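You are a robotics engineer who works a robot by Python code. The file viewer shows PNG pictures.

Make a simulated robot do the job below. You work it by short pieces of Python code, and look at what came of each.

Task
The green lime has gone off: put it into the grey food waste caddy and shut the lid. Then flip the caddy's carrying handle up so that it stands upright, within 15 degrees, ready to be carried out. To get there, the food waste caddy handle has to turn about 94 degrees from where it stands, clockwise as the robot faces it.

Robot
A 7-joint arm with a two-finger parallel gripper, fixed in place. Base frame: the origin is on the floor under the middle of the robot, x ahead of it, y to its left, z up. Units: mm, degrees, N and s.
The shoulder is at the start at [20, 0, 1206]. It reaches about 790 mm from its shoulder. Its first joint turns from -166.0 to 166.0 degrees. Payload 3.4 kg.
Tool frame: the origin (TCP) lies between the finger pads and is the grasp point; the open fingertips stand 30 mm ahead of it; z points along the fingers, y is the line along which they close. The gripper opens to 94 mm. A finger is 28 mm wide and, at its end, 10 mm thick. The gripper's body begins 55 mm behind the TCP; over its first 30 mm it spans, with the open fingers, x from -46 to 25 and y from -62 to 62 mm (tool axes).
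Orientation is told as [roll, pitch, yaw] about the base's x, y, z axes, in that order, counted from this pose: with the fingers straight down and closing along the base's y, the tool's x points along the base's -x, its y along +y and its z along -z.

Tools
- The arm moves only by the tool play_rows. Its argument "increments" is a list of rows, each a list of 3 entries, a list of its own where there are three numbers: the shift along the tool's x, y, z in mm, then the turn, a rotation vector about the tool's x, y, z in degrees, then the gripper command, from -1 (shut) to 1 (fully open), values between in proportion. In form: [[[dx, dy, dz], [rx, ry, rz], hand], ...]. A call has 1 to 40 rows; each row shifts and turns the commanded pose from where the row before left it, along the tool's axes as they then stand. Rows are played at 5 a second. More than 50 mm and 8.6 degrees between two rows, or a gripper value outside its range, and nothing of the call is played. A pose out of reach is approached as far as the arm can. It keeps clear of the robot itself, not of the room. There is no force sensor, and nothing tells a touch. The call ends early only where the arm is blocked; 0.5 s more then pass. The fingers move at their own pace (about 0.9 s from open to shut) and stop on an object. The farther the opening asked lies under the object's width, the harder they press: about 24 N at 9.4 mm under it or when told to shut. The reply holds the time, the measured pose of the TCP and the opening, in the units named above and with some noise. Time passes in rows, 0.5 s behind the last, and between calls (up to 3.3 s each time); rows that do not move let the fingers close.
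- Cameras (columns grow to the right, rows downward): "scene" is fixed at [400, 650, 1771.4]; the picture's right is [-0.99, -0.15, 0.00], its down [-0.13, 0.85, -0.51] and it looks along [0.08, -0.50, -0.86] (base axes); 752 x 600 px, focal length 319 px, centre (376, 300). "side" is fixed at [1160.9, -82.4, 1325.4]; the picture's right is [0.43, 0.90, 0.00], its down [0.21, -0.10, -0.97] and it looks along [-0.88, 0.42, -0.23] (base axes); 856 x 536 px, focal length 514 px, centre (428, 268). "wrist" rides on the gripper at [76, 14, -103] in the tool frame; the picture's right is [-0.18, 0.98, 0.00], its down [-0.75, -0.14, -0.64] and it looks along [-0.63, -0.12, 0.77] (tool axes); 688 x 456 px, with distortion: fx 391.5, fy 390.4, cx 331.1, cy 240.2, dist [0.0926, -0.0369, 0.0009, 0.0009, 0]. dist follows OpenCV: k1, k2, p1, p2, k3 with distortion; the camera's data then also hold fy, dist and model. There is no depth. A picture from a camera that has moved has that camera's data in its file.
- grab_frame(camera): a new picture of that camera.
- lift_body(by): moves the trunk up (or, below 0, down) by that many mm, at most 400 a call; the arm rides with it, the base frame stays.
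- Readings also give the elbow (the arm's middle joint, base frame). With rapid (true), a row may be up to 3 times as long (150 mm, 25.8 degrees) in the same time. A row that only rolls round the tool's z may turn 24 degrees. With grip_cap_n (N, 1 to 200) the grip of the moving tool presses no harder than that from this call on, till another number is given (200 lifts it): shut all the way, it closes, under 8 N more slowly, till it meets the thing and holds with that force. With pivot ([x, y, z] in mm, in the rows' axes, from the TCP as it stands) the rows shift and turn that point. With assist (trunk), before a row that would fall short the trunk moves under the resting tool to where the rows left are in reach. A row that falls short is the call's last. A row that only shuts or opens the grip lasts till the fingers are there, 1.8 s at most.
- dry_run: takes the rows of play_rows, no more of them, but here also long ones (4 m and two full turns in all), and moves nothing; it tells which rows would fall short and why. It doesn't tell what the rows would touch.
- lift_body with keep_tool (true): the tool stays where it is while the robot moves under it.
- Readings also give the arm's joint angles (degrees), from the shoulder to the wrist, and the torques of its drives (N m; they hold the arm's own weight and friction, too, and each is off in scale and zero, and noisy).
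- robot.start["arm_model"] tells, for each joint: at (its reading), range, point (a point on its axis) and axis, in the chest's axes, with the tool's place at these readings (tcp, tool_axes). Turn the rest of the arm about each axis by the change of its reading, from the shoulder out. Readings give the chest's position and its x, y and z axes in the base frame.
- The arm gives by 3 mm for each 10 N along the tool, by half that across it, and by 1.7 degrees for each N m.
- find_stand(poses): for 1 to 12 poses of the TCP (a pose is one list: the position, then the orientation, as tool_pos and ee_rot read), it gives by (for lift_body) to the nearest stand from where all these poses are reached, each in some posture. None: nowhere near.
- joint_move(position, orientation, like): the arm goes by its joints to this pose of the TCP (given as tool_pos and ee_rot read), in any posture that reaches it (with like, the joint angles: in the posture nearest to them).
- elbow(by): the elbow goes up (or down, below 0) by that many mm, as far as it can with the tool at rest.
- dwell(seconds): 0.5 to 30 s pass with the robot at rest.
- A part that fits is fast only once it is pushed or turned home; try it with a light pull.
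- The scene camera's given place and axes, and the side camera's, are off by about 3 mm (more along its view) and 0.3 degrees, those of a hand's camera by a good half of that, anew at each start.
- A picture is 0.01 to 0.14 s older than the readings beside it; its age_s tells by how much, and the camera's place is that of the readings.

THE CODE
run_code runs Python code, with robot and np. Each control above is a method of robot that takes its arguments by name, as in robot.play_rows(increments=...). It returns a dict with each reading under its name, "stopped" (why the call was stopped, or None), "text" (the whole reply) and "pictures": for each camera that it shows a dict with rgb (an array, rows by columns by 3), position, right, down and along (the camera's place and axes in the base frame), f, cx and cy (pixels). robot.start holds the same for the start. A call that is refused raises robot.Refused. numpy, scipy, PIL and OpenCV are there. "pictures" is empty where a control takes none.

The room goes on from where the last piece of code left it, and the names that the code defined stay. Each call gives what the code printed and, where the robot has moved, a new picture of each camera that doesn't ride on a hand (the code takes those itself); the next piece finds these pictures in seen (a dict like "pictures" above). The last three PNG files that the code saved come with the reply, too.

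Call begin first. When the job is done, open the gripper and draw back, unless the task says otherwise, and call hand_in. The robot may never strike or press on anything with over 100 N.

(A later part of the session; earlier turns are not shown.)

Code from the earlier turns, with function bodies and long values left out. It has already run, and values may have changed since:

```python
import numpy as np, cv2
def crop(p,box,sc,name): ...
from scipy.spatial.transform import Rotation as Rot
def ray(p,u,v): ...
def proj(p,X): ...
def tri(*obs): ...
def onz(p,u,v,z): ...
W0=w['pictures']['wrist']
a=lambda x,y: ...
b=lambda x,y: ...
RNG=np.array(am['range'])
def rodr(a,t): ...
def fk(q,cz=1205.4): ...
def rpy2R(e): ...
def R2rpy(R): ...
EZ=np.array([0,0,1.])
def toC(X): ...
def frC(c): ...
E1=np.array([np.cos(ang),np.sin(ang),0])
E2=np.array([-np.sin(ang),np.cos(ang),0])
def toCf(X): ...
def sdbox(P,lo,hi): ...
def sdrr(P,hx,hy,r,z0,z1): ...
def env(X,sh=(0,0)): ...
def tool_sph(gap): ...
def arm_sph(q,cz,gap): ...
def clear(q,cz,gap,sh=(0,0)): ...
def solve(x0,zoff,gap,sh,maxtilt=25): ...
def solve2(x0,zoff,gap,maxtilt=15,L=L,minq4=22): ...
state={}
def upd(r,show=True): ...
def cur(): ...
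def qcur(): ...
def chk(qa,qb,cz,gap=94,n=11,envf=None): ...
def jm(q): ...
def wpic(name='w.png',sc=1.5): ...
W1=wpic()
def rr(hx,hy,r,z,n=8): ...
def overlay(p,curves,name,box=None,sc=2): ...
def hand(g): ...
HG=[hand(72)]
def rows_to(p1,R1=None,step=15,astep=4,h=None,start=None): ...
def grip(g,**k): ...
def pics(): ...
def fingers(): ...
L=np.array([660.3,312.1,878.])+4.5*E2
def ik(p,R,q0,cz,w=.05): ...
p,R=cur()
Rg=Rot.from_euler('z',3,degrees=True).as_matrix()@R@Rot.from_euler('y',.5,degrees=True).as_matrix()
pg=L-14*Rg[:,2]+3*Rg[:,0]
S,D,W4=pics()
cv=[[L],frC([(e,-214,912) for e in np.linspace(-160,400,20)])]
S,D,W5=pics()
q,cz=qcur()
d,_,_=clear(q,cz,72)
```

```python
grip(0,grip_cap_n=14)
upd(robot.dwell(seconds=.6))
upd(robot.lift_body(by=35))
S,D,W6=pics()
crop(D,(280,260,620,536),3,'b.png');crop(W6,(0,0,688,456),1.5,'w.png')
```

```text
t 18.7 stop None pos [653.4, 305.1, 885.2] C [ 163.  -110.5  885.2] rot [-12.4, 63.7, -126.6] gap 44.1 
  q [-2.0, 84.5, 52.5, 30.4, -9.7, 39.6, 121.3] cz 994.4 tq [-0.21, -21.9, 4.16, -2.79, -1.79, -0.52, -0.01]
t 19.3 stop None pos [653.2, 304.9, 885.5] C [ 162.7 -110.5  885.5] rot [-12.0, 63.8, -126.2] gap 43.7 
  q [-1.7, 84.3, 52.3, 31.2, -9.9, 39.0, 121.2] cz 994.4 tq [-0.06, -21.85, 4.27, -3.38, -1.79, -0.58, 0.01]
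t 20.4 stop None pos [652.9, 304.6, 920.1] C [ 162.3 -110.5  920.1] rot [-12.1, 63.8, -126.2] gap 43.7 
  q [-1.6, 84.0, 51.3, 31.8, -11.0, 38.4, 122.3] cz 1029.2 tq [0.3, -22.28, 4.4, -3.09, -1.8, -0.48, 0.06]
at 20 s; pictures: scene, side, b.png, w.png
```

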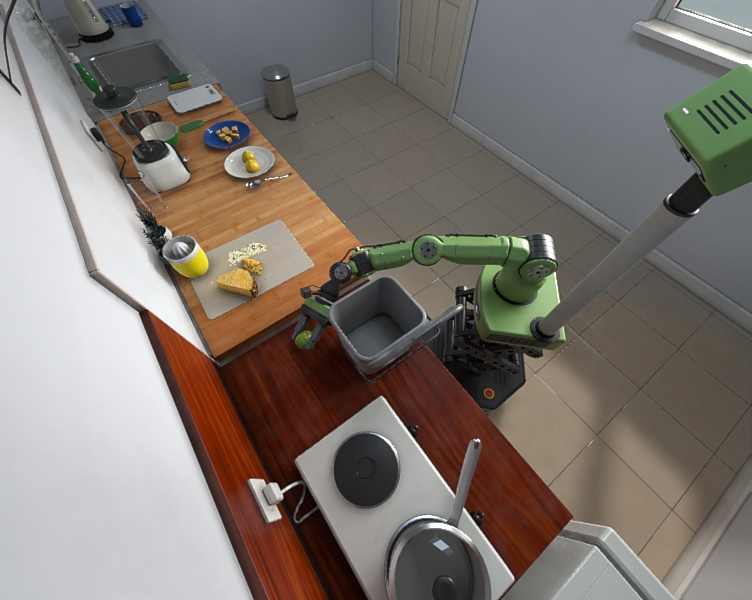

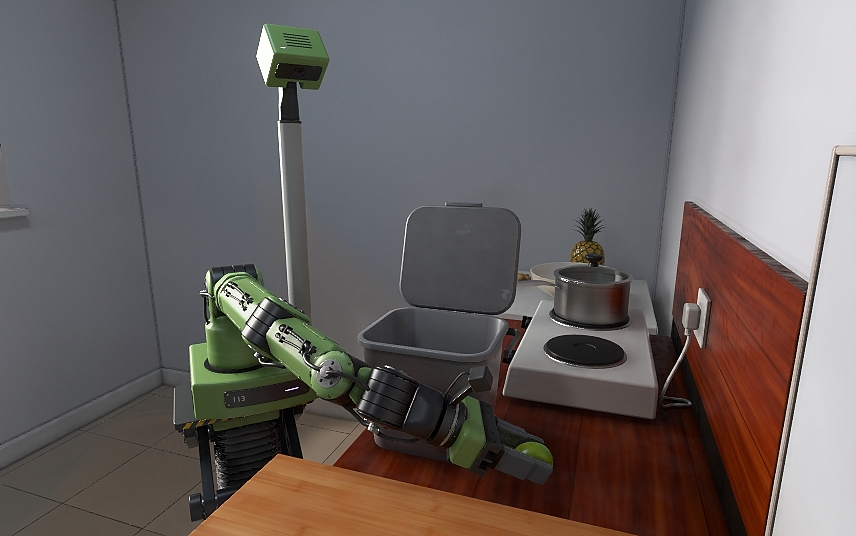

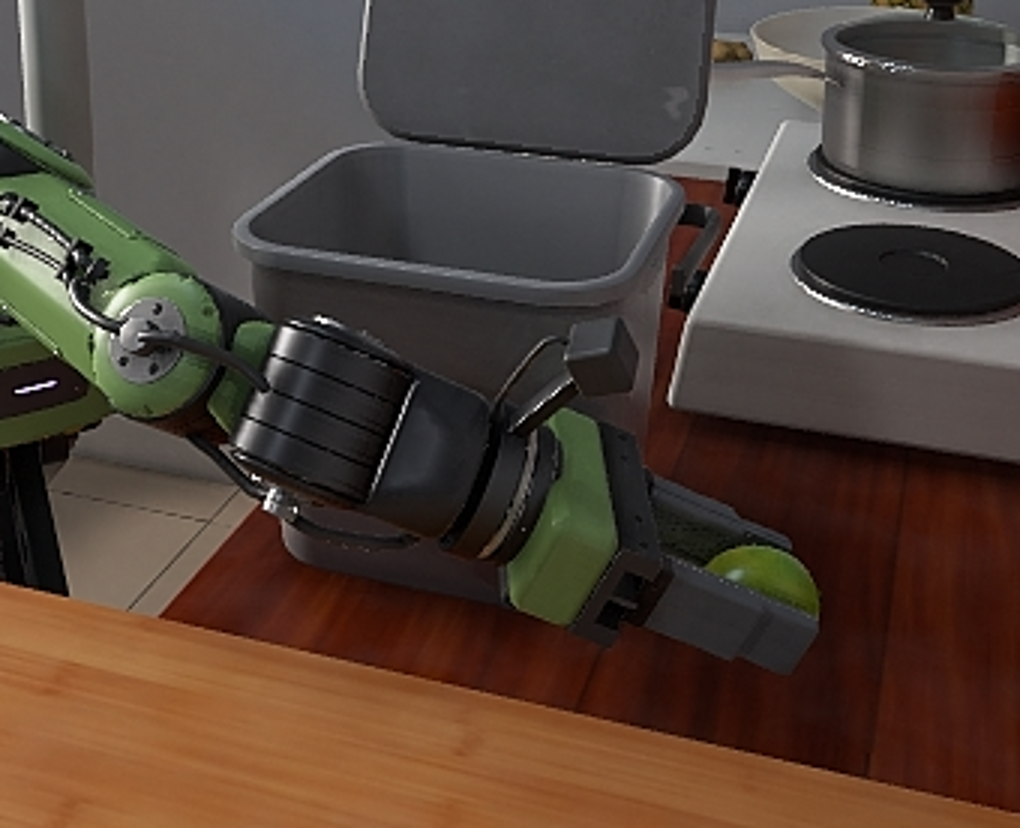

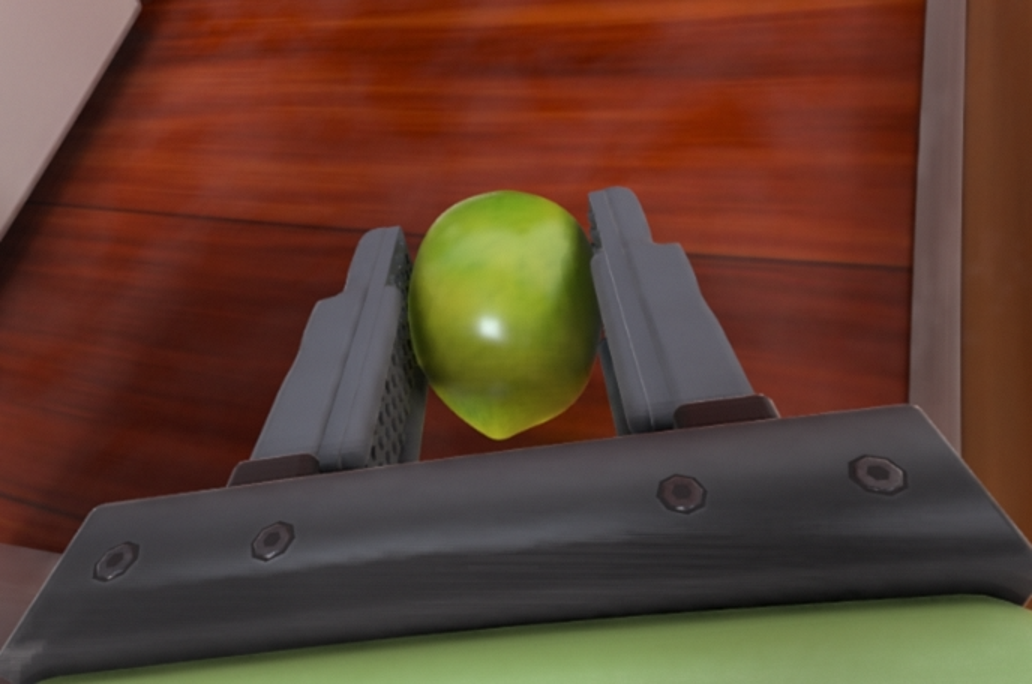

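```python
p,R=cur();q,cz=qcur()
pt=np.array([670,268,950.])
qq,e=ik(pt,R,q,cz);print(qq.round(1),e)
print([min((round(v.min()),k) for k,v in clear(qq,cz+dz,46)[0].items()) for dz in range(0,200,20)])
upd(robot.play_rows(increments=rows_to(pt,R,step=8)))
q,cz=qcur()
cl=[min((round(v.min()),k) for k,v in clear(q,cz+dz,46)[0].items()) for dz in range(0,200,20)];print(cl)
if min(cl)[0]>15: upd(robot.lift_body(by=190))
```

```text
[ -4.   86.1  59.5  14.4  -1.3  53.3 113.2] 2.902877063341325
[(34, 'rim'), (35, 'rim'), (32, 'rim'), (33, 'rim'), (32, 'rim'), (38, 'rim'), (49, 'rim'), (61, 'rim'), (76, 'rim'), (92, 'rim')]
t 22.4 stop None pos [668.6, 269.1, 952.1] C [ 148.3 -146.7  952.1] rot [-12.0, 63.8, -126.2] gap 43.7 
  q [-3.9, 86.8, 57.8, 14.2, -4.5, 53.2, 115.8] cz 1037.7 tq [0.04, -22.95, 2.69, -2.91, -1.72, -0.37, 0.04]
[(35, 'rim'), (33, 'rim'), (32, 'rim'), (32, 'rim'), (32, 'rim'), (39, 'rim'), (51, 'rim'), (64, 'rim'), (79, 'rim'), (95, 'rim')]
t 25.6 stop None pos [670.0, 267.8, 1138.8] C [ 148.4 -148.6 1138.8] rot [-12.1, 63.8, -126.3] gap 43.7 
  q [-3.9, 86.8, 59.2, 14.2, -2.4, 53.2, 113.6] cz 1228.4 tq [-0.21, -22.69, 3.29, -3.04, -1.72, -0.28, -0.05]
at 26 s; pictures: scene, side
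```

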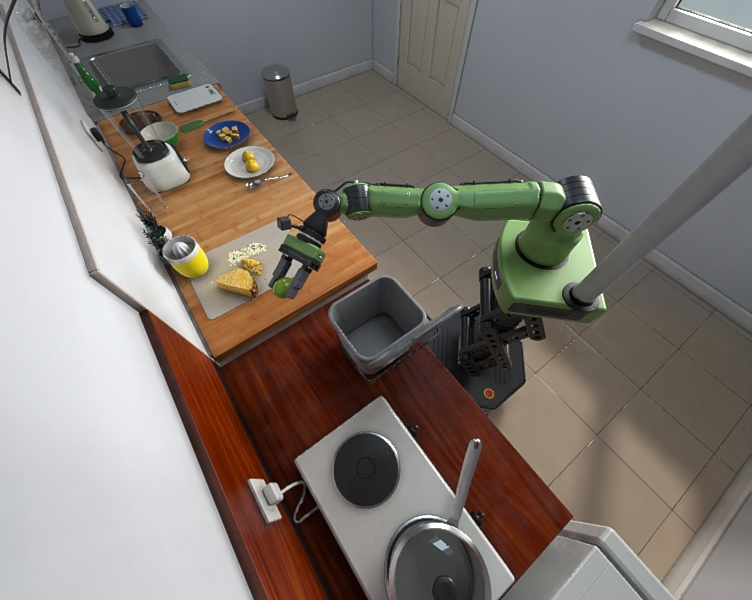

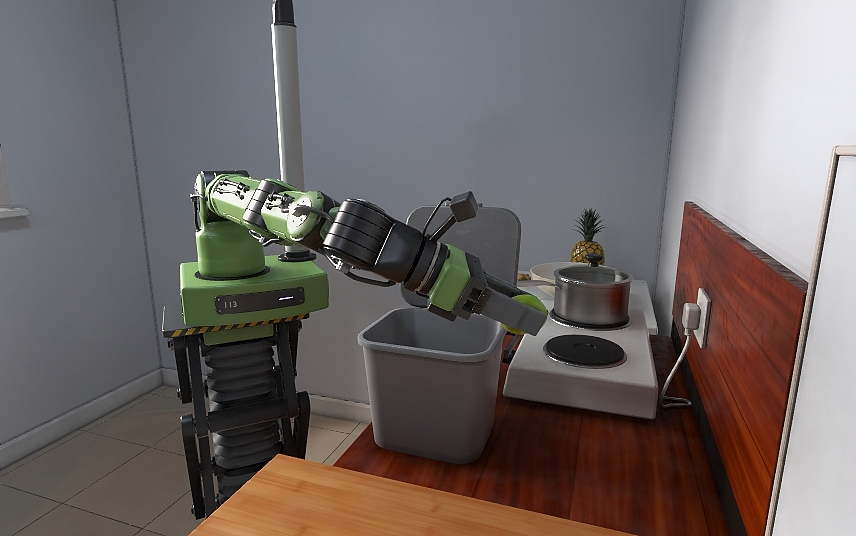

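```python
w1=lambda x,y:(W1,100+x/2.5-.3,y/2.5-.3)
print('rim',[toC(onz(*w1(*p),1041))[:2].tolist() for p in [(113,110),(135,195),(320,440),(390,492),(460,466),(725,312),(768,225),(750,140),(692,0),(190,5)]])
print('floor',[toC(onz(*w1(*p),856))[:2].tolist() for p in [(245,170),(275,235),(360,355),(400,378),(450,355),(580,265),(606,220),(530,60),(490,12),(430,25),(280,125)]])
w0=lambda x,y:(W0,280+x/4.5-.39,90+y/4.5-.39)
print('rim0',[toC(onz(*w0(*p),1041))[:2].tolist() for p in [(108,690),(150,760),(470,915),(640,900),(890,700),(330,375),(150,610)]])
print('handle pivot near',tri(w0(207,455),w1(222,332)),'corner',tri(w0(470,125),w1(20,45)))
print(toC(tri(w0(207,455),w1(222,332))[0]),toC(tri(w0(470,125),w1(20,45))[0]))
print(toC([539.4,348.8,1008.5]),toC([446.4,434,1008.2]),toC([344.1,379.5,1224.7]))
```

```text
rim [[-101.9, 87.8], [-112.8, 62.6], [-108.1, -44.8], [-96.0, -78.2], [-64.5, -84.1], [68.0, -86.8], [99.4, -64.9], [105.8, -32.2], [105.1, 22.0], [-59.0, 102.1]]
floor [[-84.0, 69.4], [-89.4, 35.9], [-85.7, -39.7], [-73.0, -62.4], [-40.4, -65.8], [53.4, -60.6], [78.8, -46.7], [79.5, 43.8], [71.3, 72.6], [39.9, 81.9], [-55.4, 78.8]]
rim0 [[-104.9, -69.7], [-77.1, -87.8], [58.8, -86.2], [103.0, -45.7], [103.5, 68.7], [-114.9, 63.9], [-111.3, -34.5]]
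handle pivot near (array([ 369.2,  189.7, 1015.5]), [0.0, 0.0]) corner (array([ 285.4,  275.1, 1003.9]), [4.0, 4.0])
[-119.6    8.8 1015.5] [-118.4  128.5 1003.9]
[ 113.3    1.  1008.5] [ 107.8  127.  1008.2] [  -3.1  160.8 1224.7]
at 26 s; pictures: none, as the robot has not moved
```

```python
C=np.array([460,268,0.])-4*E1+6*E2
LID=['open']
def sd2(P,hx,hy,r):
    q=np.stack([np.abs(P[:,0])-hx+r,np.abs(P[:,1])-hy+r],1)
    return np.linalg.norm(np.maximum(q,0),axis=1)+np.minimum(q.max(1),0)-r
def env(X,sh=(0,0)):
    P=toCf(X)
    t=np.clip((P[:,2]-853)/(1042-853),0,1)
    def comb(d,z0,z1):
        w=np.stack([d,np.maximum(z0-P[:,2],P[:,2]-z1)],1);return np.linalg.norm(np.maximum(w,0),axis=1)+np.minimum(w.max(1),0)
    d={'body':comb(np.abs(sd2(P,86+t*14,73+t*12,30))-2,853,1042),'rim':comb(np.abs(sd2(P,104,88,34))-5,1032,1044),
     'wood':sdbox(P,(-156,-900,0),(500,-216,913)),'counter':sdbox(P,(-120,-216,0),(420,700,856)),'hob':sdbox(P,(90,135,853),(380,650,945)),
     'pan':np.minimum(sdbox(P,(-40,370,990),(130,450,1060)),sdbox(P,(110,340,940),(330,550,1070)))}
    if LID[0]=='open':
        aa=np.radians(110);u=np.array([0,-np.cos(aa),np.sin(aa)]);n=np.array([0,np.sin(aa),np.cos(aa)]);Q=P-np.array([0,93,1044])
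        d['lid']=sdbox(np.stack([Q[:,0],Q@u,Q@n],1),(-110,0,-6),(110,198,12))
    elif LID[0]=='shut': d['lid']=sdrr(P,110,95,36,1040,1056)
    if LID[-1]!='nohandle': d['handle']=np.minimum(sdbox(P,(-120,118,998),(120,133,1014)),sdbox(np.abs(P),(112,0,998),(121,133,1020))+(P[:,1]<-8)*50)
    return d
q,cz=qcur()
def Rdown(yaw): return rpy2R([0,0,yaw])
best=[]
for yaw in (-135,-125,-115,-105,-95,-145,-155,-165):
    R1=Rdown(yaw);S_=tool_sph(58);b_=None
    for e1 in range(-40,11,3):
        for e2 in range(-30,31,3):
            m=1e9
            for z in (900,950,1000,1050):
                X=frC([e1,e2,z])+S_[:,:3]@R1.T;d=env(X);m=min(m,min((d[k]-S_[:,3]).min() for k in('body','rim','lid')))
            if b_ is None or m>b_[0]: b_=(round(m,1),e1,e2)
    print(yaw,b_)
```

```text
-135 (np.float64(18.5), -28, 9)
-125 (np.float64(17.3), -25, -6)
-115 (np.float64(18.5), -25, 6)
-105 (np.float64(21.4), -25, -3)
-95 (np.float64(21.1), -19, -3)
-145 (np.float64(20.2), -25, 3)
-155 (np.float64(21.3), -19, 3)
-165 (np.float64(15.7), -7, 9)
at 26 s; pictures: none, as the robot has not moved
```

```python
def simpath(way,q,cz,gap,n=8):
    p0,R0=fk(q,cz)[:2];out=[]
    for p1,R1 in way:
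        rv=Rot.from_matrix(R0.T@R1).as_rotvec()
        for t in np.linspace(0,1,n+1)[1:]:
            q,e=ik(p0+(p1-p0)*t,R0@Rot.from_rotvec(rv*t).as_matrix(),q,cz)
            d=clear(q,cz,gap)[0];out.append((min((round(v.min()),k) for k,v in d.items()),round(e,1)))
        print('q',q.round(0),out[-n:]);p0,R0=p1,R1
    return q
Rp=Rdown(-105)
pA=frC([-25,-10,1120])
pM=frC([40,-110,1150]);RM=rpy2R([-5,35,-118])
qA=simpath([(pM,RM),(pA,Rp)],*qcur(),46)
q,cz=qcur()
for dz in range(0,-240,-30): print(dz,{k:round(v.min()) for k,v in clear(qA,cz+dz,58)[0].items()})
rows=rows_to(pM,RM,step=14,astep=4)+rows_to(pA,Rp,step=14,astep=4,start=(pM,RM));print(len(rows),robot.dry_run(increments=rows)['text'])
```

```text
q [  9.  58.  49.  68.  15.  42. 119.] [((95, 'rim'), np.float64(0.1)), ((88, 'rim'), np.float64(0.0)), ((82, 'rim'), np.float64(0.0)), ((79, 'rim'), np.float64(0.0)), ((77, 'rim'), np.float64(0.0)), ((77, 'rim'), np.float64(0.0)), ((77, 'rim'), np.float64(0.0)), ((78, 'rim'), np.float64(0.0))]
q [-21.  48.  27.  74.  37.  56. 112.] [((74, 'rim'), np.float64(0.0)), ((68, 'rim'), np.float64(0.0)), ((62, 'rim'), np.float64(0.0)), ((59, 'rim'), np.float64(0.0)), ((56, 'rim'), np.float64(0.0)), ((56, 'rim'), np.float64(0.0)), ((58, 'rim'), np.float64(0.0)), ((63, 'rim'), np.float64(0.0))]
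0 {'body': 61, 'rim': 59, 'wood': 245, 'counter': 234, 'hob': 219, 'pan': 342, 'lid': 71, 'handle': 92}
-30 {'body': 40, 'rim': 39, 'wood': 225, 'counter': 204, 'hob': 200, 'pan': 330, 'lid': 61, 'handle': 72}
-60 {'body': 34, 'rim': 34, 'wood': 206, 'counter': 174, 'hob': 184, 'pan': 320, 'lid': 58, 'handle': 59}
-90 {'body': 28, 'rim': 28, 'wood': 190, 'counter': 144, 'hob': 172, 'pan': 312, 'lid': 52, 'handle': 57}
-120 {'body': 26, 'rim': 26, 'wood': 178, 'counter': 114, 'hob': 164, 'pan': 308, 'lid': 47, 'handle': 54}
-150 {'body': 20, 'rim': 20, 'wood': 170, 'counter': 84, 'hob': 159, 'pan': 306, 'lid': 45, 'handle': 45}
-180 {'body': 18, 'rim': 20, 'wood': 166, 'counter': 54, 'hob': 139, 'pan': 305, 'lid': 45, 'handle': 43}
-210 {'body': 16, 'rim': 28, 'wood': 161, 'counter': 24, 'hob': 121, 'pan': 305, 'lid': 47, 'handle': 39}
19 every row is in reach
at 26 s; pictures: scene, side
```

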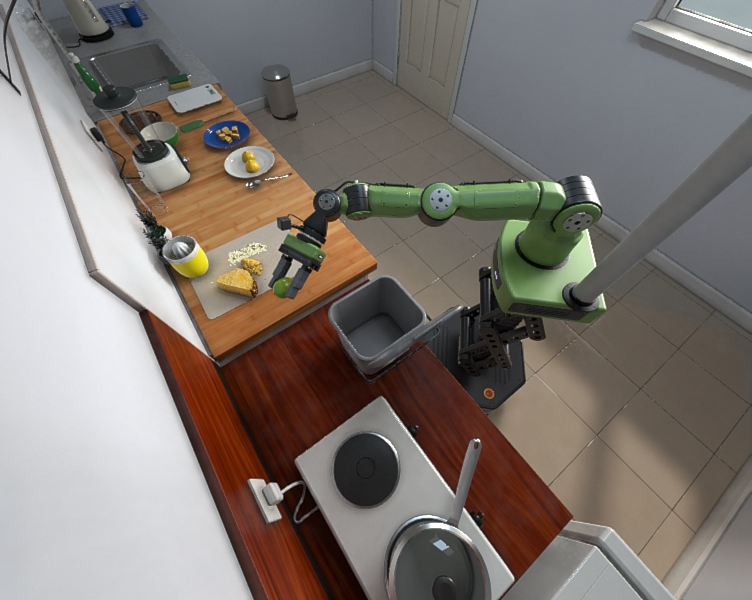

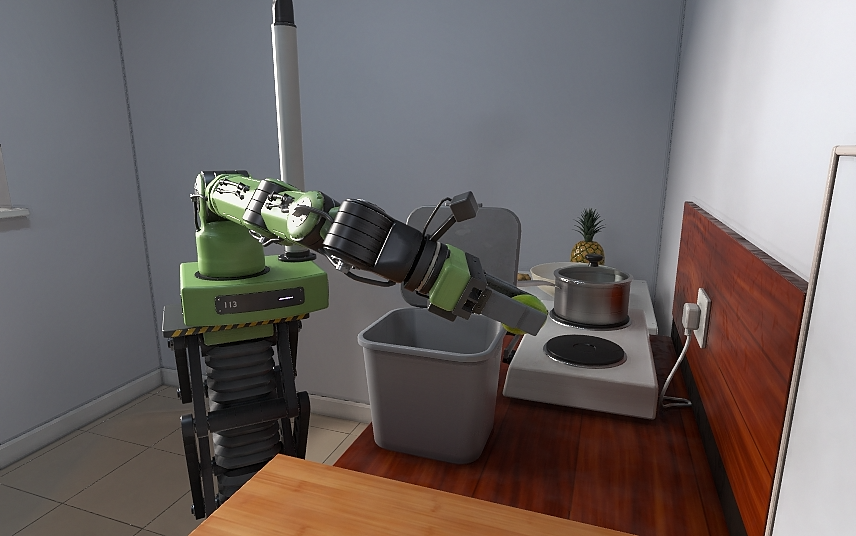

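```python
def go(p1,R1=None,step=14,astep=4,**k):
    rows=rows_to(np.array(p1,float),R1,step=step,astep=astep)
    for i in range(0,len(rows),40): r=robot.play_rows(increments=rows[i:i+40],**k)
    upd(r);q,cz=qcur();print('  clear',min((round(v.min()),k) for k,v in clear(q,cz,state['finger_gap'])[0].items()));return r
go(pM,RM)
pA=frC([-24,-4,1120])
go(pA,Rp)
S,D,W7=pics()
cv=[frC(rr(109,93,38,1042)),frC(rr(84,72,28,856))]
overlay(W7,cv[1:],'w.png',None,1.6);overlay(D,cv,'b.png',(280,120,620,536),2.4)
```

```text
t 28.0 stop None pos [557.4, 219.6, 1151.6] C [  38.6 -109.1 1151.6] rot [-5.1, 35.2, -118.0] gap 43.7 
  q [7.5, 54.3, 40.4, 70.2, 3.0, 41.9, 126.8] cz 1228.8 tq [0.12, -18.99, 4.41, -4.28, -1.21, -0.38, 0.04]
  clear (83, 'rim')
t 30.8 stop None pos [437.1, 250.7, 1120.4] C [ -24.4   -2.  1120.4] rot [-0.1, -0.3, -104.9] gap 43.7 
  q [-23.6, 46.0, 20.1, 76.4, 26.8, 56.7, 119.9] cz 1227.7 tq [0.39, -18.38, 1.62, -4.61, -0.19, -0.1, 0.05]
  clear (69, 'rim')
at 31 s; pictures: scene, side, w.png, b.png
```

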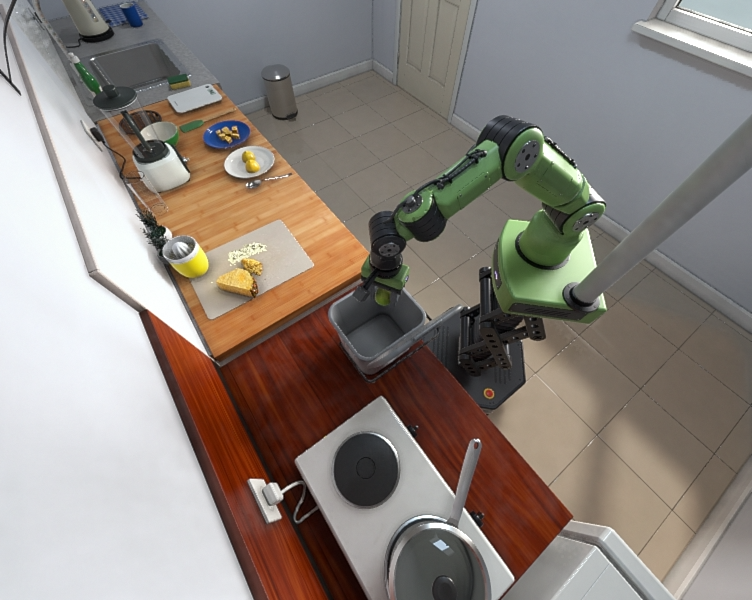

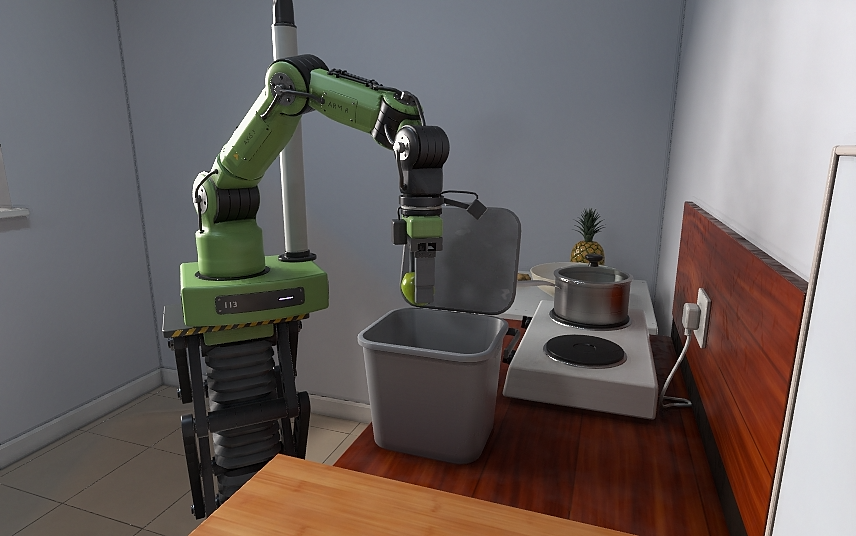

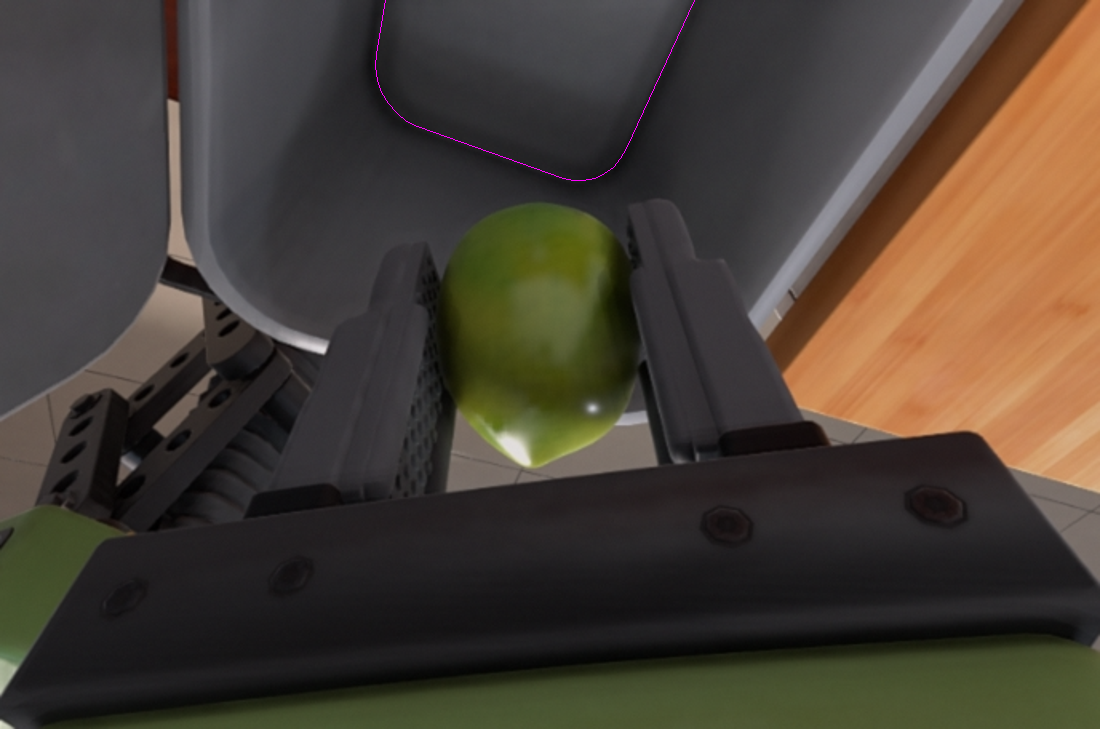

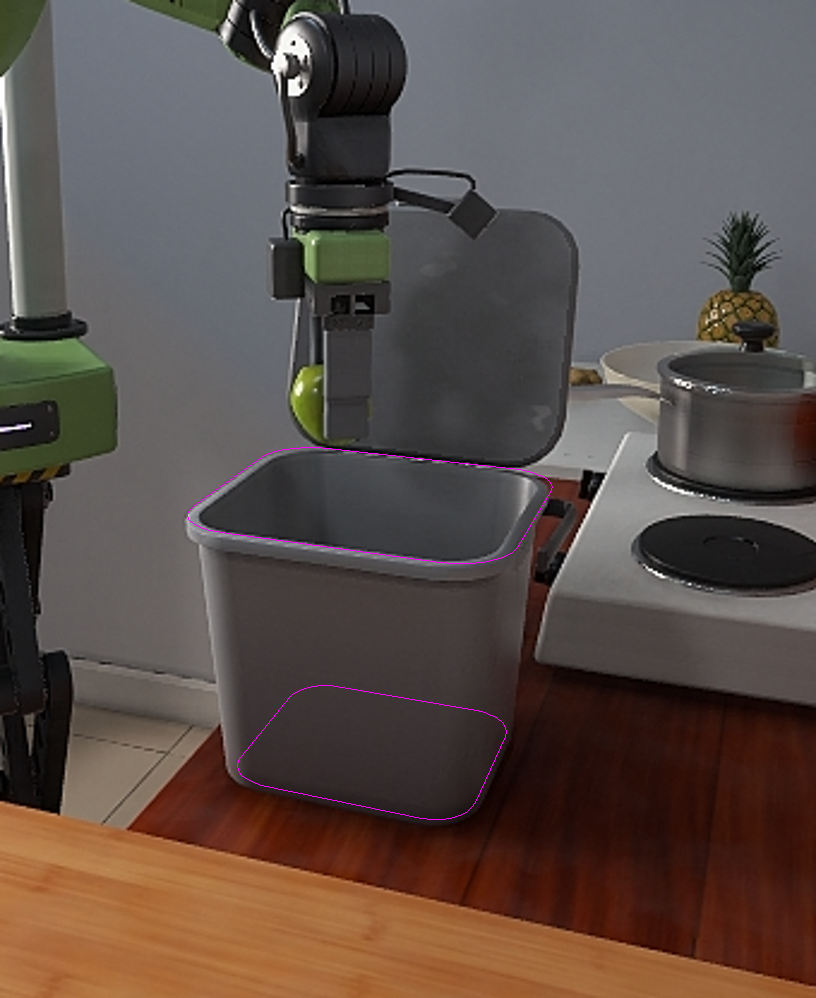

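```python
q,cz=qcur()
print([min((round(v.min()),k) for k,v in clear(q,cz+dz,58)[0].items()) for dz in range(0,-230,-20)])
upd(robot.lift_body(by=-160))
q,cz=qcur()
print([min((round(v.min()),k) for k,v in clear(q,cz+dz,58)[0].items()) for dz in range(0,-70,-20)])
S,D,W8=pics()
overlay(W8,cv[1:],'w.png',None,1.4);crop(S,(300,220,480,400),5,'a.png')
```

```text
[(64, 'lid'), (53, 'rim'), (44, 'body'), (41, 'body'), (38, 'body'), (36, 'body'), (34, 'rim'), (27, 'body'), (25, 'body'), (23, 'body'), (22, 'body'), (16, 'counter')]
t 33.4 stop None pos [437.7, 250.2, 962.3] C [-24.4  -2.8 962.3] rot [-0.1, -0.2, -105.0] gap 43.7 
  q [-24.3, 45.6, 17.9, 76.6, 23.9, 57.0, 121.6] cz 1070.0 tq [0.29, -17.11, 1.32, -4.3, -0.21, -0.1, 0.04]
[(25, 'body'), (24, 'body'), (23, 'body'), (19, 'counter')]
at 33 s; pictures: scene, side, w.png, a.png
```

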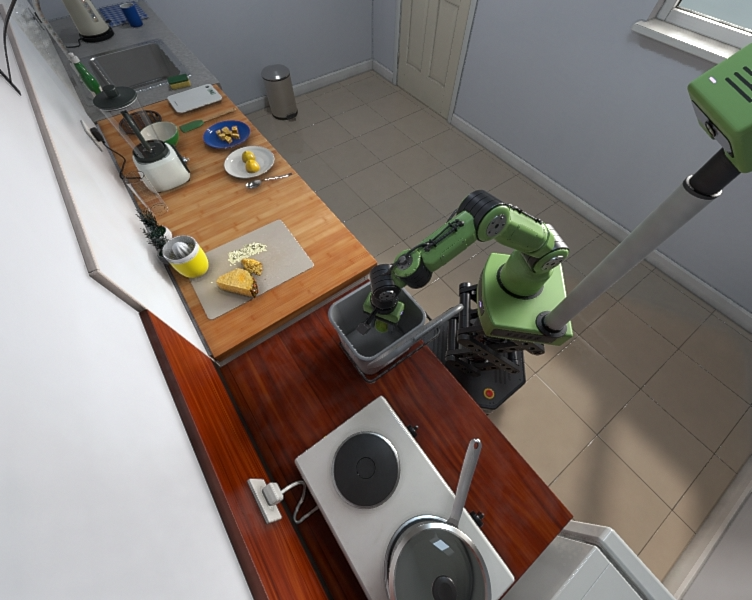

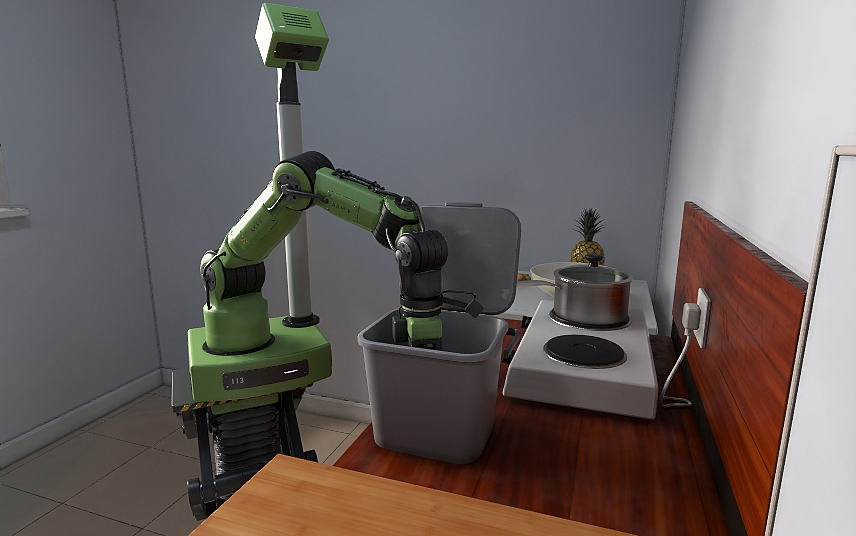

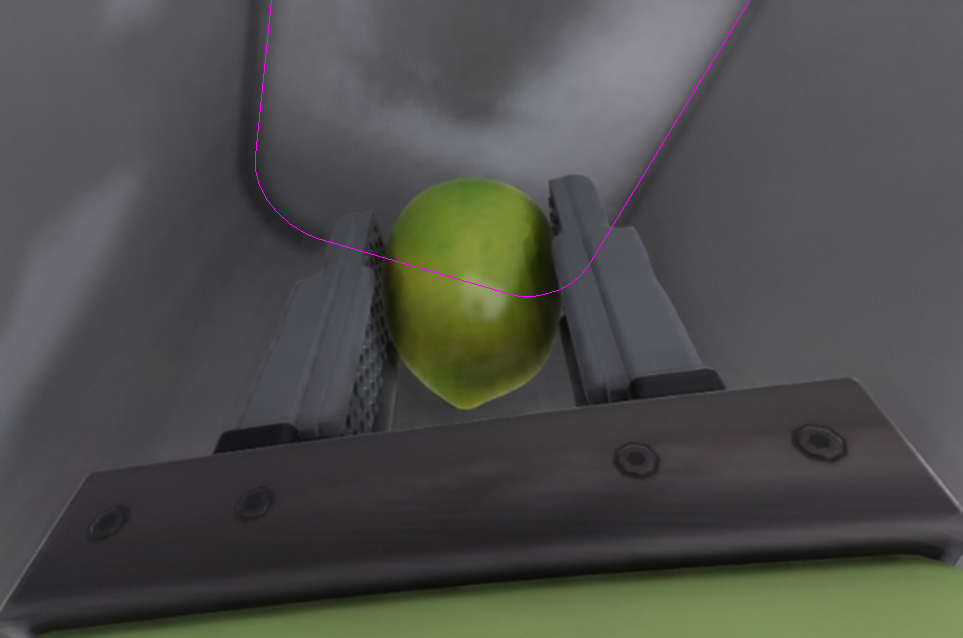

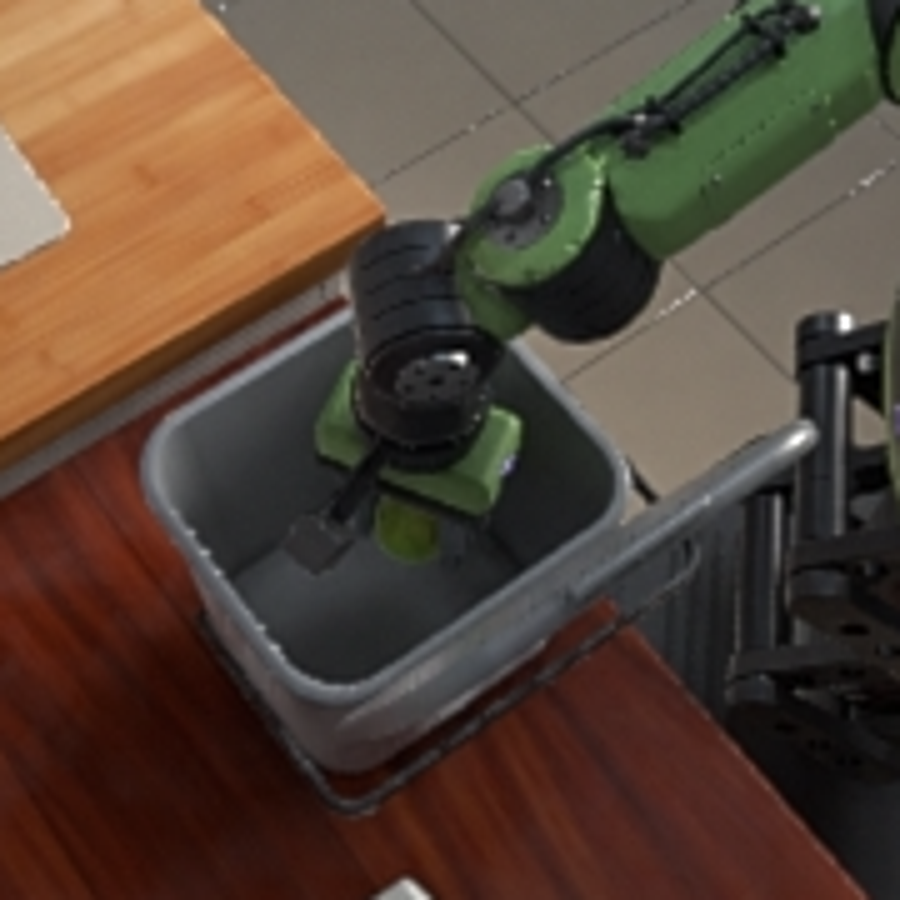

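```python
upd(robot.lift_body(by=-62))
grip(62)
upd(robot.dwell(seconds=.8))
W9=wpic('a.png',1.2)
upd(robot.lift_body(by=235))
W10=wpic('w.png',1.2)
```

```text
t 34.7 stop None pos [438.4, 250.3, 900.3] C [-23.8  -3.2 900.3] rot [0.0, -0.2, -105.0] gap 43.7 
  q [-24.4, 45.4, 17.4, 76.6, 23.3, 57.2, 122.0] cz 1006.4 tq [-0.06, -17.27, 1.25, -4.45, -0.14, -0.1, 0.04]
t 35.4 stop None pos [437.4, 250.3, 898.5] C [-24.5  -2.5 898.5] rot [-0.1, -0.2, -105.0] gap 61.9 
  q [-24.6, 45.6, 17.4, 76.5, 23.3, 57.2, 122.0] cz 1006.6 tq [-0.04, -17.17, 1.17, -4.61, -0.11, -0.01, 0.01]
t 36.2 stop None pos [437.3, 250.3, 898.2] C [-24.6  -2.5 898.2] rot [-0.1, -0.2, -105.0] gap 61.9 
  q [-24.6, 45.6, 17.4, 76.5, 23.3, 57.2, 122.0] cz 1006.6 tq [0.0, -17.27, 1.16, -4.54, -0.14, -0.05, 0.03]
t 39.6 stop None pos [437.4, 250.4, 1131.7] C [ -24.4   -2.5 1131.7] rot [-0.1, -0.2, -105.0] gap 61.9 
  q [-24.6, 45.5, 17.4, 76.5, 23.3, 57.2, 122.0] cz 1238.5 tq [0.05, -17.83, 0.95, -4.64, 0.02, 0.02, -0.01]
at 40 s; pictures: scene, side, a.png, w.png
```

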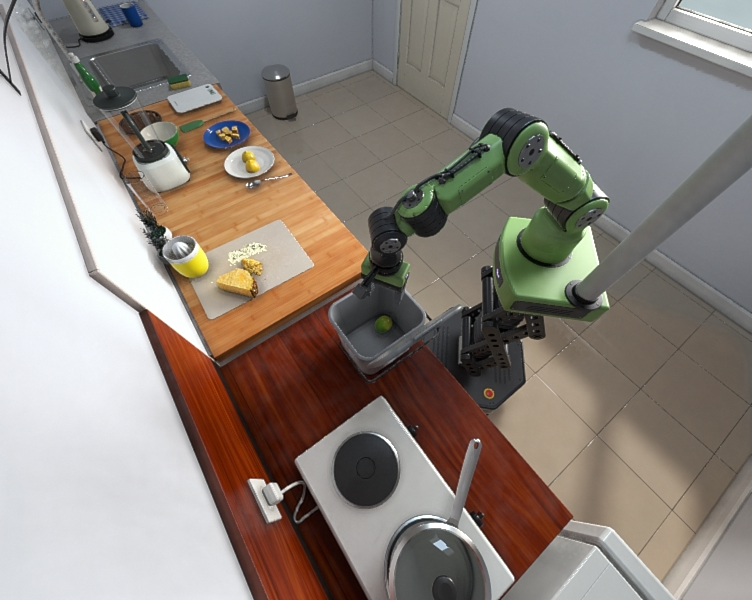

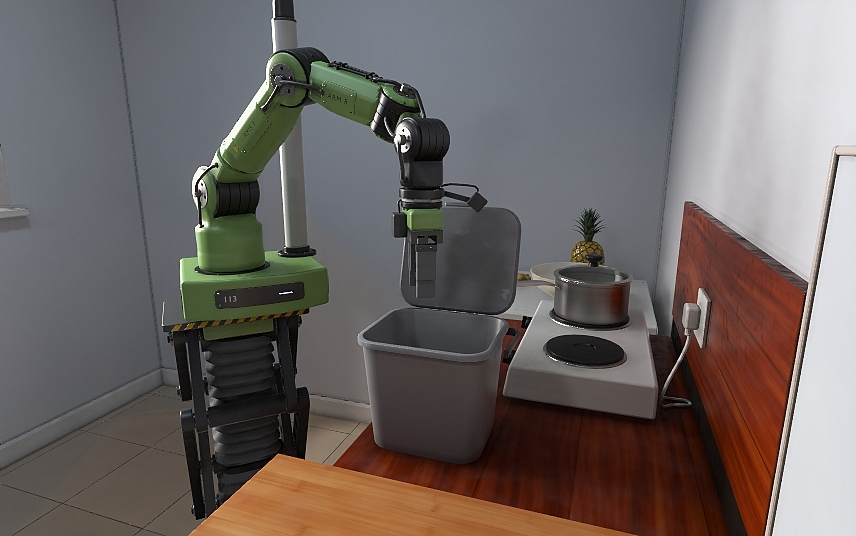

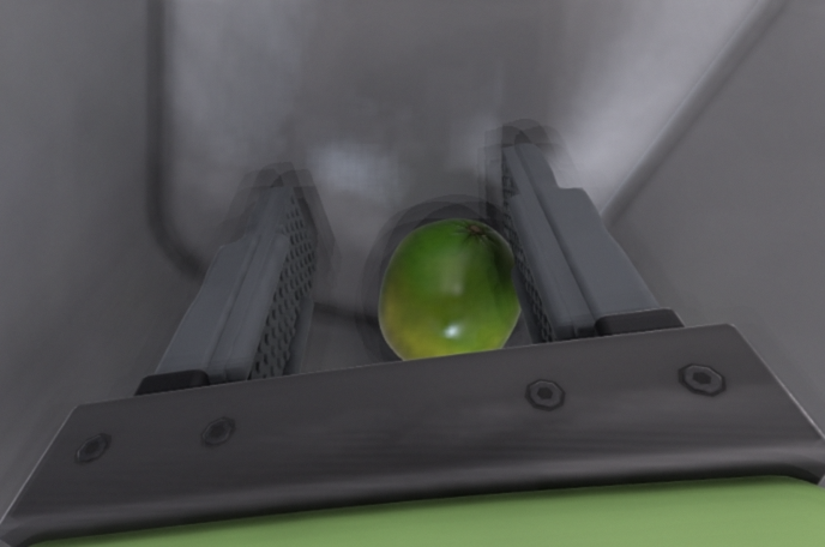

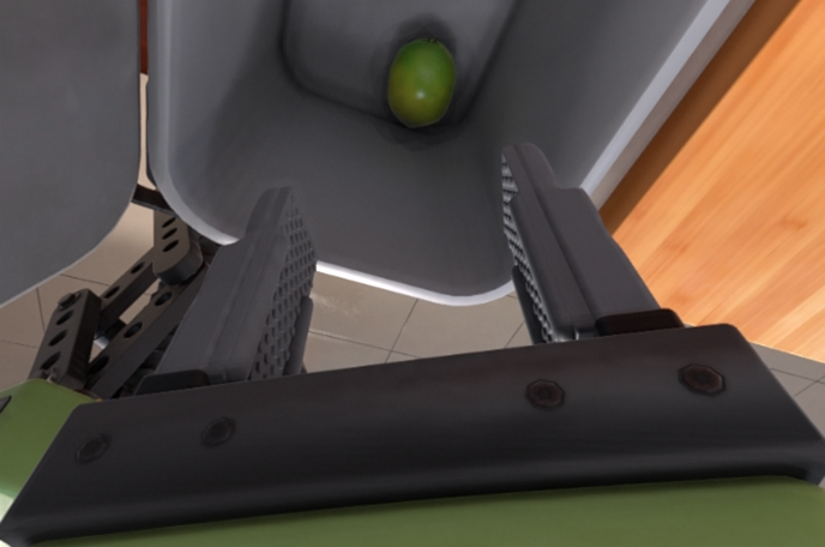

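```python
print('tab ends',toC(tri(a(805,352),b(368,85))[0]),toC(tri(a(668,447),b(497,85))[0]))
print('hinge', [toC(onz(*b(*p),1044)) for p in [(280,445),(400,461),(530,472)]])
BC=np.stack([E1,E2,EZ],1)
HINGE=np.array([0,95,1045.])
def lidpose(adeg,beta=40,e1=-90,rad=155,back=0,off=4):
    aa=np.radians(adeg);bb=np.radians(beta)
    u=np.array([0,-np.cos(aa),np.sin(aa)]);n=np.array([0,np.sin(aa),np.cos(aa)]);ex=np.array([1.,0,0])
    z=np.cos(bb)*ex-np.sin(bb)*u;y=-n;x=np.cross(y,z)
    return frC(HINGE+e1*ex+rad*u+off*n-back*z),BC@np.stack([x,y,z],1)
q,cz=qcur()
for beta in (40,55):
  for czz in (1238,1100):
    print(beta,czz)
    qq=q.copy()
    for adeg,back in [(108,80),(108,0),(85,0),(60,0),(35,0),(11,0),(11,70)]:
        p1,R1=lidpose(adeg,beta,back=back);qq,e=ik(p1,R1,qq,czz)
        d=clear(qq,czz,24)[0];print('  ',adeg,back,qq.round(0),round(e,1),min((round(v.min()),k) for k,v in d.items() if k!='lid'))
```

```text
tab ends [ -34.4  154.9 1223.5] [  34.8  155.4 1226.2]
hinge [array([ -61.1,   86.9, 1044. ]), array([   5.3,   82.1, 1044. ]), array([  70.9,   86.8, 1044. ])]
40 1238
   108 80 [ 57. -65.  47. 147. -70.   0. 172.] 13.5 (191, 'rim')
   108 0 [ 74. -77.  57. 145. -84. -16. 172.] 11.3 (128, 'rim')
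   85 0 [ 97. -50.  80. 143. -84. -15. 159.] 0.1 (127, 'rim')
   60 0 [143. -40. 125. 133. -84.  -7. 155.] 0.1 (106, 'rim')
   35 0 [164. -49. 147. 119. -84.  -4. 171.] 48.2 (76, 'rim')
   11 0 [164. -54. 147. 125. -84.  -7. 172.] 150.7 (23, 'rim')
   11 70 [164. -53. 145. 127. -84.  -6. 172.] 179.1 (25, 'rim')
40 1100
   108 80 [ 16.  24. 133. 122.  84.  19. 172.] 2.7 (189, 'rim')
   108 0 [  0.  34. 112. 122.  84.   6. 172.] 1.9 (130, 'rim')
   85 0 [ 22.  52. 132. 121.  79.   7. 168.] 0.0 (127, 'rim')
   60 0 [ 33.  73. 137. 117.  71.  10. 163.] 0.0 (106, 'rim')
   35 0 [ 38.  95. 137. 112.  65.  15. 158.] 0.0 (65, 'rim')
   11 0 [ 41. 114. 135. 107.  61.  21. 156.] 0.0 (6, 'rim')
   11 70 [ 49. 113. 136. 105.  65.  31. 153.] 0.0 (30, 'rim')
55 1238
   108 80 [-10.  34. 101. 119.  84.  20. 172.] 33.8 (208, 'rim')
   108 0 [-14.  47.  92. 119.  84.   5. 172.] 30.1 (134, 'rim')
   85 0 [ 15.  59. 112. 128.  73.   3. 171.] 0.0 (124, 'rim')
   60 0 [ 33.  80. 115. 119.  62.  12. 153.] 0.0 (103, 'rim')
   35 0 [ 41.  98. 111. 104.  56.  26. 139.] 0.0 (61, 'rim')
   11 0 [ 41. 111. 104.  85.  52.  44. 129.] 0.0 (7, 'rim')
   11 70 [ 46. 104. 100.  77.  55.  57. 123.] 0.0 (29, 'rim')
55 1100
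   108 80 [  5.  11. 102. 100.  73.  39. 156.] 0.4 (197, 'rim')
   108 0 [ -7.  23.  90. 106.  72.  25. 162.] 0.0 (127, 'rim')
   85 0 [ 24.  39. 117. 105.  66.  28. 159.] 0.0 (124, 'rim')
   60 0 [ 35.  60. 121. 102.  59.  33. 155.] 0.0 (103, 'rim')
   35 0 [ 39.  80. 119.  97.  53.  39. 152.] 0.0 (61, 'rim')
   11 0 [ 41. 100. 116.  92.  49.  45. 151.] 0.0 (7, 'rim')
   11 70 [ 47.  94. 113.  83.  51.  59. 145.] 0.0 (29, 'rim')
at 40 s; pictures: none, as the robot has not moved
```

```python
def lidpose(adeg,beta=40,e1=-90,rad=155,back=0,off=4,sg=1):
    aa=np.radians(adeg);bb=np.radians(beta)
    u=np.array([0,-np.cos(aa),np.sin(aa)]);n=np.array([0,np.sin(aa),np.cos(aa)]);ex=np.array([1.,0,0])
    z=np.cos(bb)*ex-np.sin(bb)*u;y=-n*sg;x=np.cross(y,z)
    return frC(HINGE+e1*ex+rad*u+off*n-back*z),BC@np.stack([x,y,z],1)
for sg in (1,-1):
 for b0,b1 in ((80,80),(70,70),(80,50),(60,60)):
  for czz in (1200,1080):
    qq=np.array([-45,20,0,90,0,60,130 if sg==1 else -50.]);o=[];mm=1e9;ee=0;cc=1e9
    for adeg,back in [(108,70),(108,0),(95,0),(80,0),(65,0),(50,0),(35,0),(22,0),(11,0),(11,70)]:
        beta=b1+(b0-b1)*(adeg-11)/97
        p1,R1=lidpose(adeg,beta,e1=-75,rad=170,back=back,sg=sg);qq,e=ik(p1,R1,qq,czz);o.append(qq.round(0))
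        mm=min(mm,np.minimum(qq-RNG[:,0],RNG[:,1]-qq).min());ee=max(ee,e)
        d=clear(qq,czz,24)[0];cc=min(cc,min(v.min() for k,v in d.items() if k!='lid'))
    print(sg,b0,b1,czz,'margin',round(mm),'err',round(ee,1),'clr',round(cc),o[1],o[5],o[8])
```

```text
1 80 80 1200 margin 0 err 8.0 clr 11 [-68.  24.  -4.  94.  32.  54. 170.] [ 19.  49.  52.  83. -11.  67. 172.] [ 22.  92.  69.  52. -11.  93. 171.]
1 80 80 1080 margin 0 err 8.9 clr 11 [-88.  25. -42.  72.  15.  80. 168.] [ 18.  45.  67.  65.   4.  87. 172.] [ 24.  81.  82.  55.   5.  94. 171.]
1 70 70 1200 margin 0 err 0.1 clr 10 [-55.  19.  16. 104.  38.  38. 172.] [ 25.  46.  53.  93. -15.  52. 172.] [ 30.  90.  67.  67. -15.  76. 172.]
1 70 70 1080 margin 0 err 0.2 clr 10 [-88.  17. -30.  83.  32.  64. 161.] [ 29.  44.  76.  78.   6.  71. 172.] [ 33.  82.  86.  70.   5.  78. 172.]
1 80 50 1200 margin 0 err 0.1 clr 10 [-68.  24.  -4.  94.  32.  54. 170.] [ 29.  43.  52. 101. -19.  40. 171.] [ 40.  85.  58.  90. -25.  44. 172.]
1 80 50 1080 margin 0 err 0.2 clr 10 [-88.  25. -42.  72.  15.  80. 168.] [ 37.  44.  83.  87.   7.  59. 172.] [ 46.  85.  92.  94.   8.  47. 172.]
1 60 60 1200 margin 0 err 0.8 clr 10 [-22.  27.  68. 112.  62.  20. 172.] [ 38.  60.  87. 103.  22.  37. 156.] [ 38.  94.  81.  80.  14.  61. 153.]
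1 60 60 1080 margin 0 err 0.3 clr 10 [-66.  10.   4.  93.  42.  46. 161.] [ 38.  45.  85.  89.   7.  56. 172.] [ 40.  83.  89.  82.   6.  62. 172.]
-1 80 80 1200 margin 0 err 8.1 clr 11 [-68.  24.  -4.  94.  32.  54. -10.] [ 11.  47.  31.  79. -44.  65.  12.] [ 21.  96.  70.  47. -31.  96.  10.]
-1 80 80 1080 margin 0 err 8.8 clr 11 [-88.  25. -42.  72.  15.  80. -12.] [18. 46. 64. 64. -9. 87.  3.] [24. 83. 82. 55. -7. 95.  2.]
-1 70 70 1200 margin 17 err 0.1 clr 10 [-62.  19.   5. 104.  33.  39.  -6.] [  7.  40.  14.  89. -55.  47.  10.] [ 25.  92.  56.  56. -55.  77.  24.]
-1 70 70 1080 margin 14 err 0.1 clr 10 [-88.  17. -30.  83.  32.  64. -19.] [ 17.  41.  39.  67. -62.  68.  38.] [ 26.  83.  68.  58. -58.  79.  41.]
-1 80 50 1200 margin 3 err 0.1 clr 10 [-68.  24.  -4.  94.  32.  54. -10.] [  3.  36.   4.  97. -58.  34.   6.] [ 22.  75.  18.  81. -76.  31.  16.]
-1 80 50 1080 margin 2 err 0.1 clr 10 [-88.  25. -42.  72.  15.  80. -12.] [ 13.  32.  22.  78. -67.  50.  32.] [ 26.  60.  26.  84. -76.  32.  29.]
-1 60 60 1200 margin 8 err 0.1 clr 10 [-59.  15.   9. 114.  32.  24.  -2.] [  3.  35.   2. 100. -58.  31.   4.] [ 23.  83.  30.  65. -76.  49.  28.]
-1 60 60 1080 margin 0 err 0.2 clr 10 [-66.  10.   4.  93.  42.  46. -19.] [  8.  30.  10.  79. -73.  44.  33.] [ 24.  70.  34.  64. -84.  47.  46.]
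at 40 s; pictures: none, as the robot has not moved
```

```python
LP=lambda adeg,back=0,**k: lidpose(adeg,70,e1=-64,rad=172,back=back,sg=-1,**k)
pP,RP=LP(108,80)
print(toC(pP),R2rpy(RP))
pB=frC([-80,0,1290])
simpath([(pB,Rdown(-90)),(frC([-90,60,1305]),Rdown(30)),(pP,RP)],*qcur(),40)
HG[0]=hand(40)
go(pB,Rdown(-90),step=25,astep=6)
go(frC([-90,60,1305]),Rdown(30),step=25,astep=8)
go(pP,RP,step=20,astep=6)
S,D,W11=pics()
def lidcurve(adeg,off=4):
    aa=np.radians(adeg);u=np.array([0,-np.cos(aa),np.sin(aa)]);n=np.array([0,np.sin(aa),np.cos(aa)])
    r=rr(110,94,38,0);return frC(HINGE+r[:,0:1]*np.array([1.,0,0])+(r[:,1:2]+94)*u+off*n)
overlay(W11,[lidcurve(108)]+fingers(),'w.png',None,1.6);overlay(D,[lidcurve(108)],'b.png',(280,60,620,420),2.6)
```

```text
[ -91.4  175.2 1278.8] [-19.07396882 -18.98256901  51.41725839]
q [-27.  27.   9.  74.  20.  78. 105.] [((83, 'lid'), np.float64(0.0)), ((89, 'lid'), np.float64(0.0)), ((96, 'lid'), np.float64(0.0)), ((102, 'lid'), np.float64(0.0)), ((109, 'lid'), np.float64(0.0)), ((116, 'lid'), np.float64(0.0)), ((123, 'lid'), np.float64(0.0)), ((129, 'lid'), np.float64(0.0))]
q [-41.  23. -12.  78. -24.  79.  24.] [((126, 'lid'), np.float64(0.0)), ((125, 'lid'), np.float64(0.0)), ((124, 'lid'), np.float64(0.0)), ((112, 'lid'), np.float64(0.0)), ((101, 'lid'), np.float64(0.0)), ((92, 'lid'), np.float64(0.0)), ((84, 'lid'), np.float64(0.0)), ((79, 'lid'), np.float64(0.0))]
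q [-96.  17. -35. 102.  19.  48.  -1.] [((65, 'lid'), np.float64(0.0)), ((53, 'lid'), np.float64(0.0)), ((40, 'lid'), np.float64(0.0)), ((29, 'lid'), np.float64(0.0)), ((21, 'lid'), np.float64(0.0)), ((19, 'lid'), np.float64(0.0)), ((19, 'lid'), np.float64(0.0)), ((22, 'lid'), np.float64(0.0))]
t 41.5 stop None pos [394.9, 212.9, 1290.9] C [ -81.     1.1 1290.9] rot [0.1, 0.1, -90.1] gap 39.6 
  q [-26.9, 26.4, 9.8, 74.8, 21.9, 78.1, 104.4] cz 1238.2 tq [-0.53, -13.43, 0.56, -5.37, 0.0, 0.05, 0.05]
  clear (129, 'lid')
t 45.0 stop None pos [348.3, 248.6, 1305.9] C [ -88.7   59.3 1305.9] rot [-0.1, 0.2, 30.4] gap 39.6 
  q [-40.3, 22.3, -9.9, 78.1, -20.5, 79.3, 21.0] cz 1238.2 tq [0.5, -12.57, -0.05, -5.21, -0.19, 0.1, 0.05]
  clear (80, 'lid')
t 47.3 stop None pos [264.7, 329.2, 1279.7] C [ -90.8  175.4 1279.7] rot [-19.1, -19.0, 51.2] gap 39.6 
  q [-99.3, 17.9, -40.3, 102.7, 16.1, 47.4, 0.7] cz 1242.1 tq [0.44, -9.38, -1.52, -5.15, 0.41, -0.35, 0.03]
  clear (23, 'lid')
at 47 s; pictures: scene, side, w.png, b.png
```

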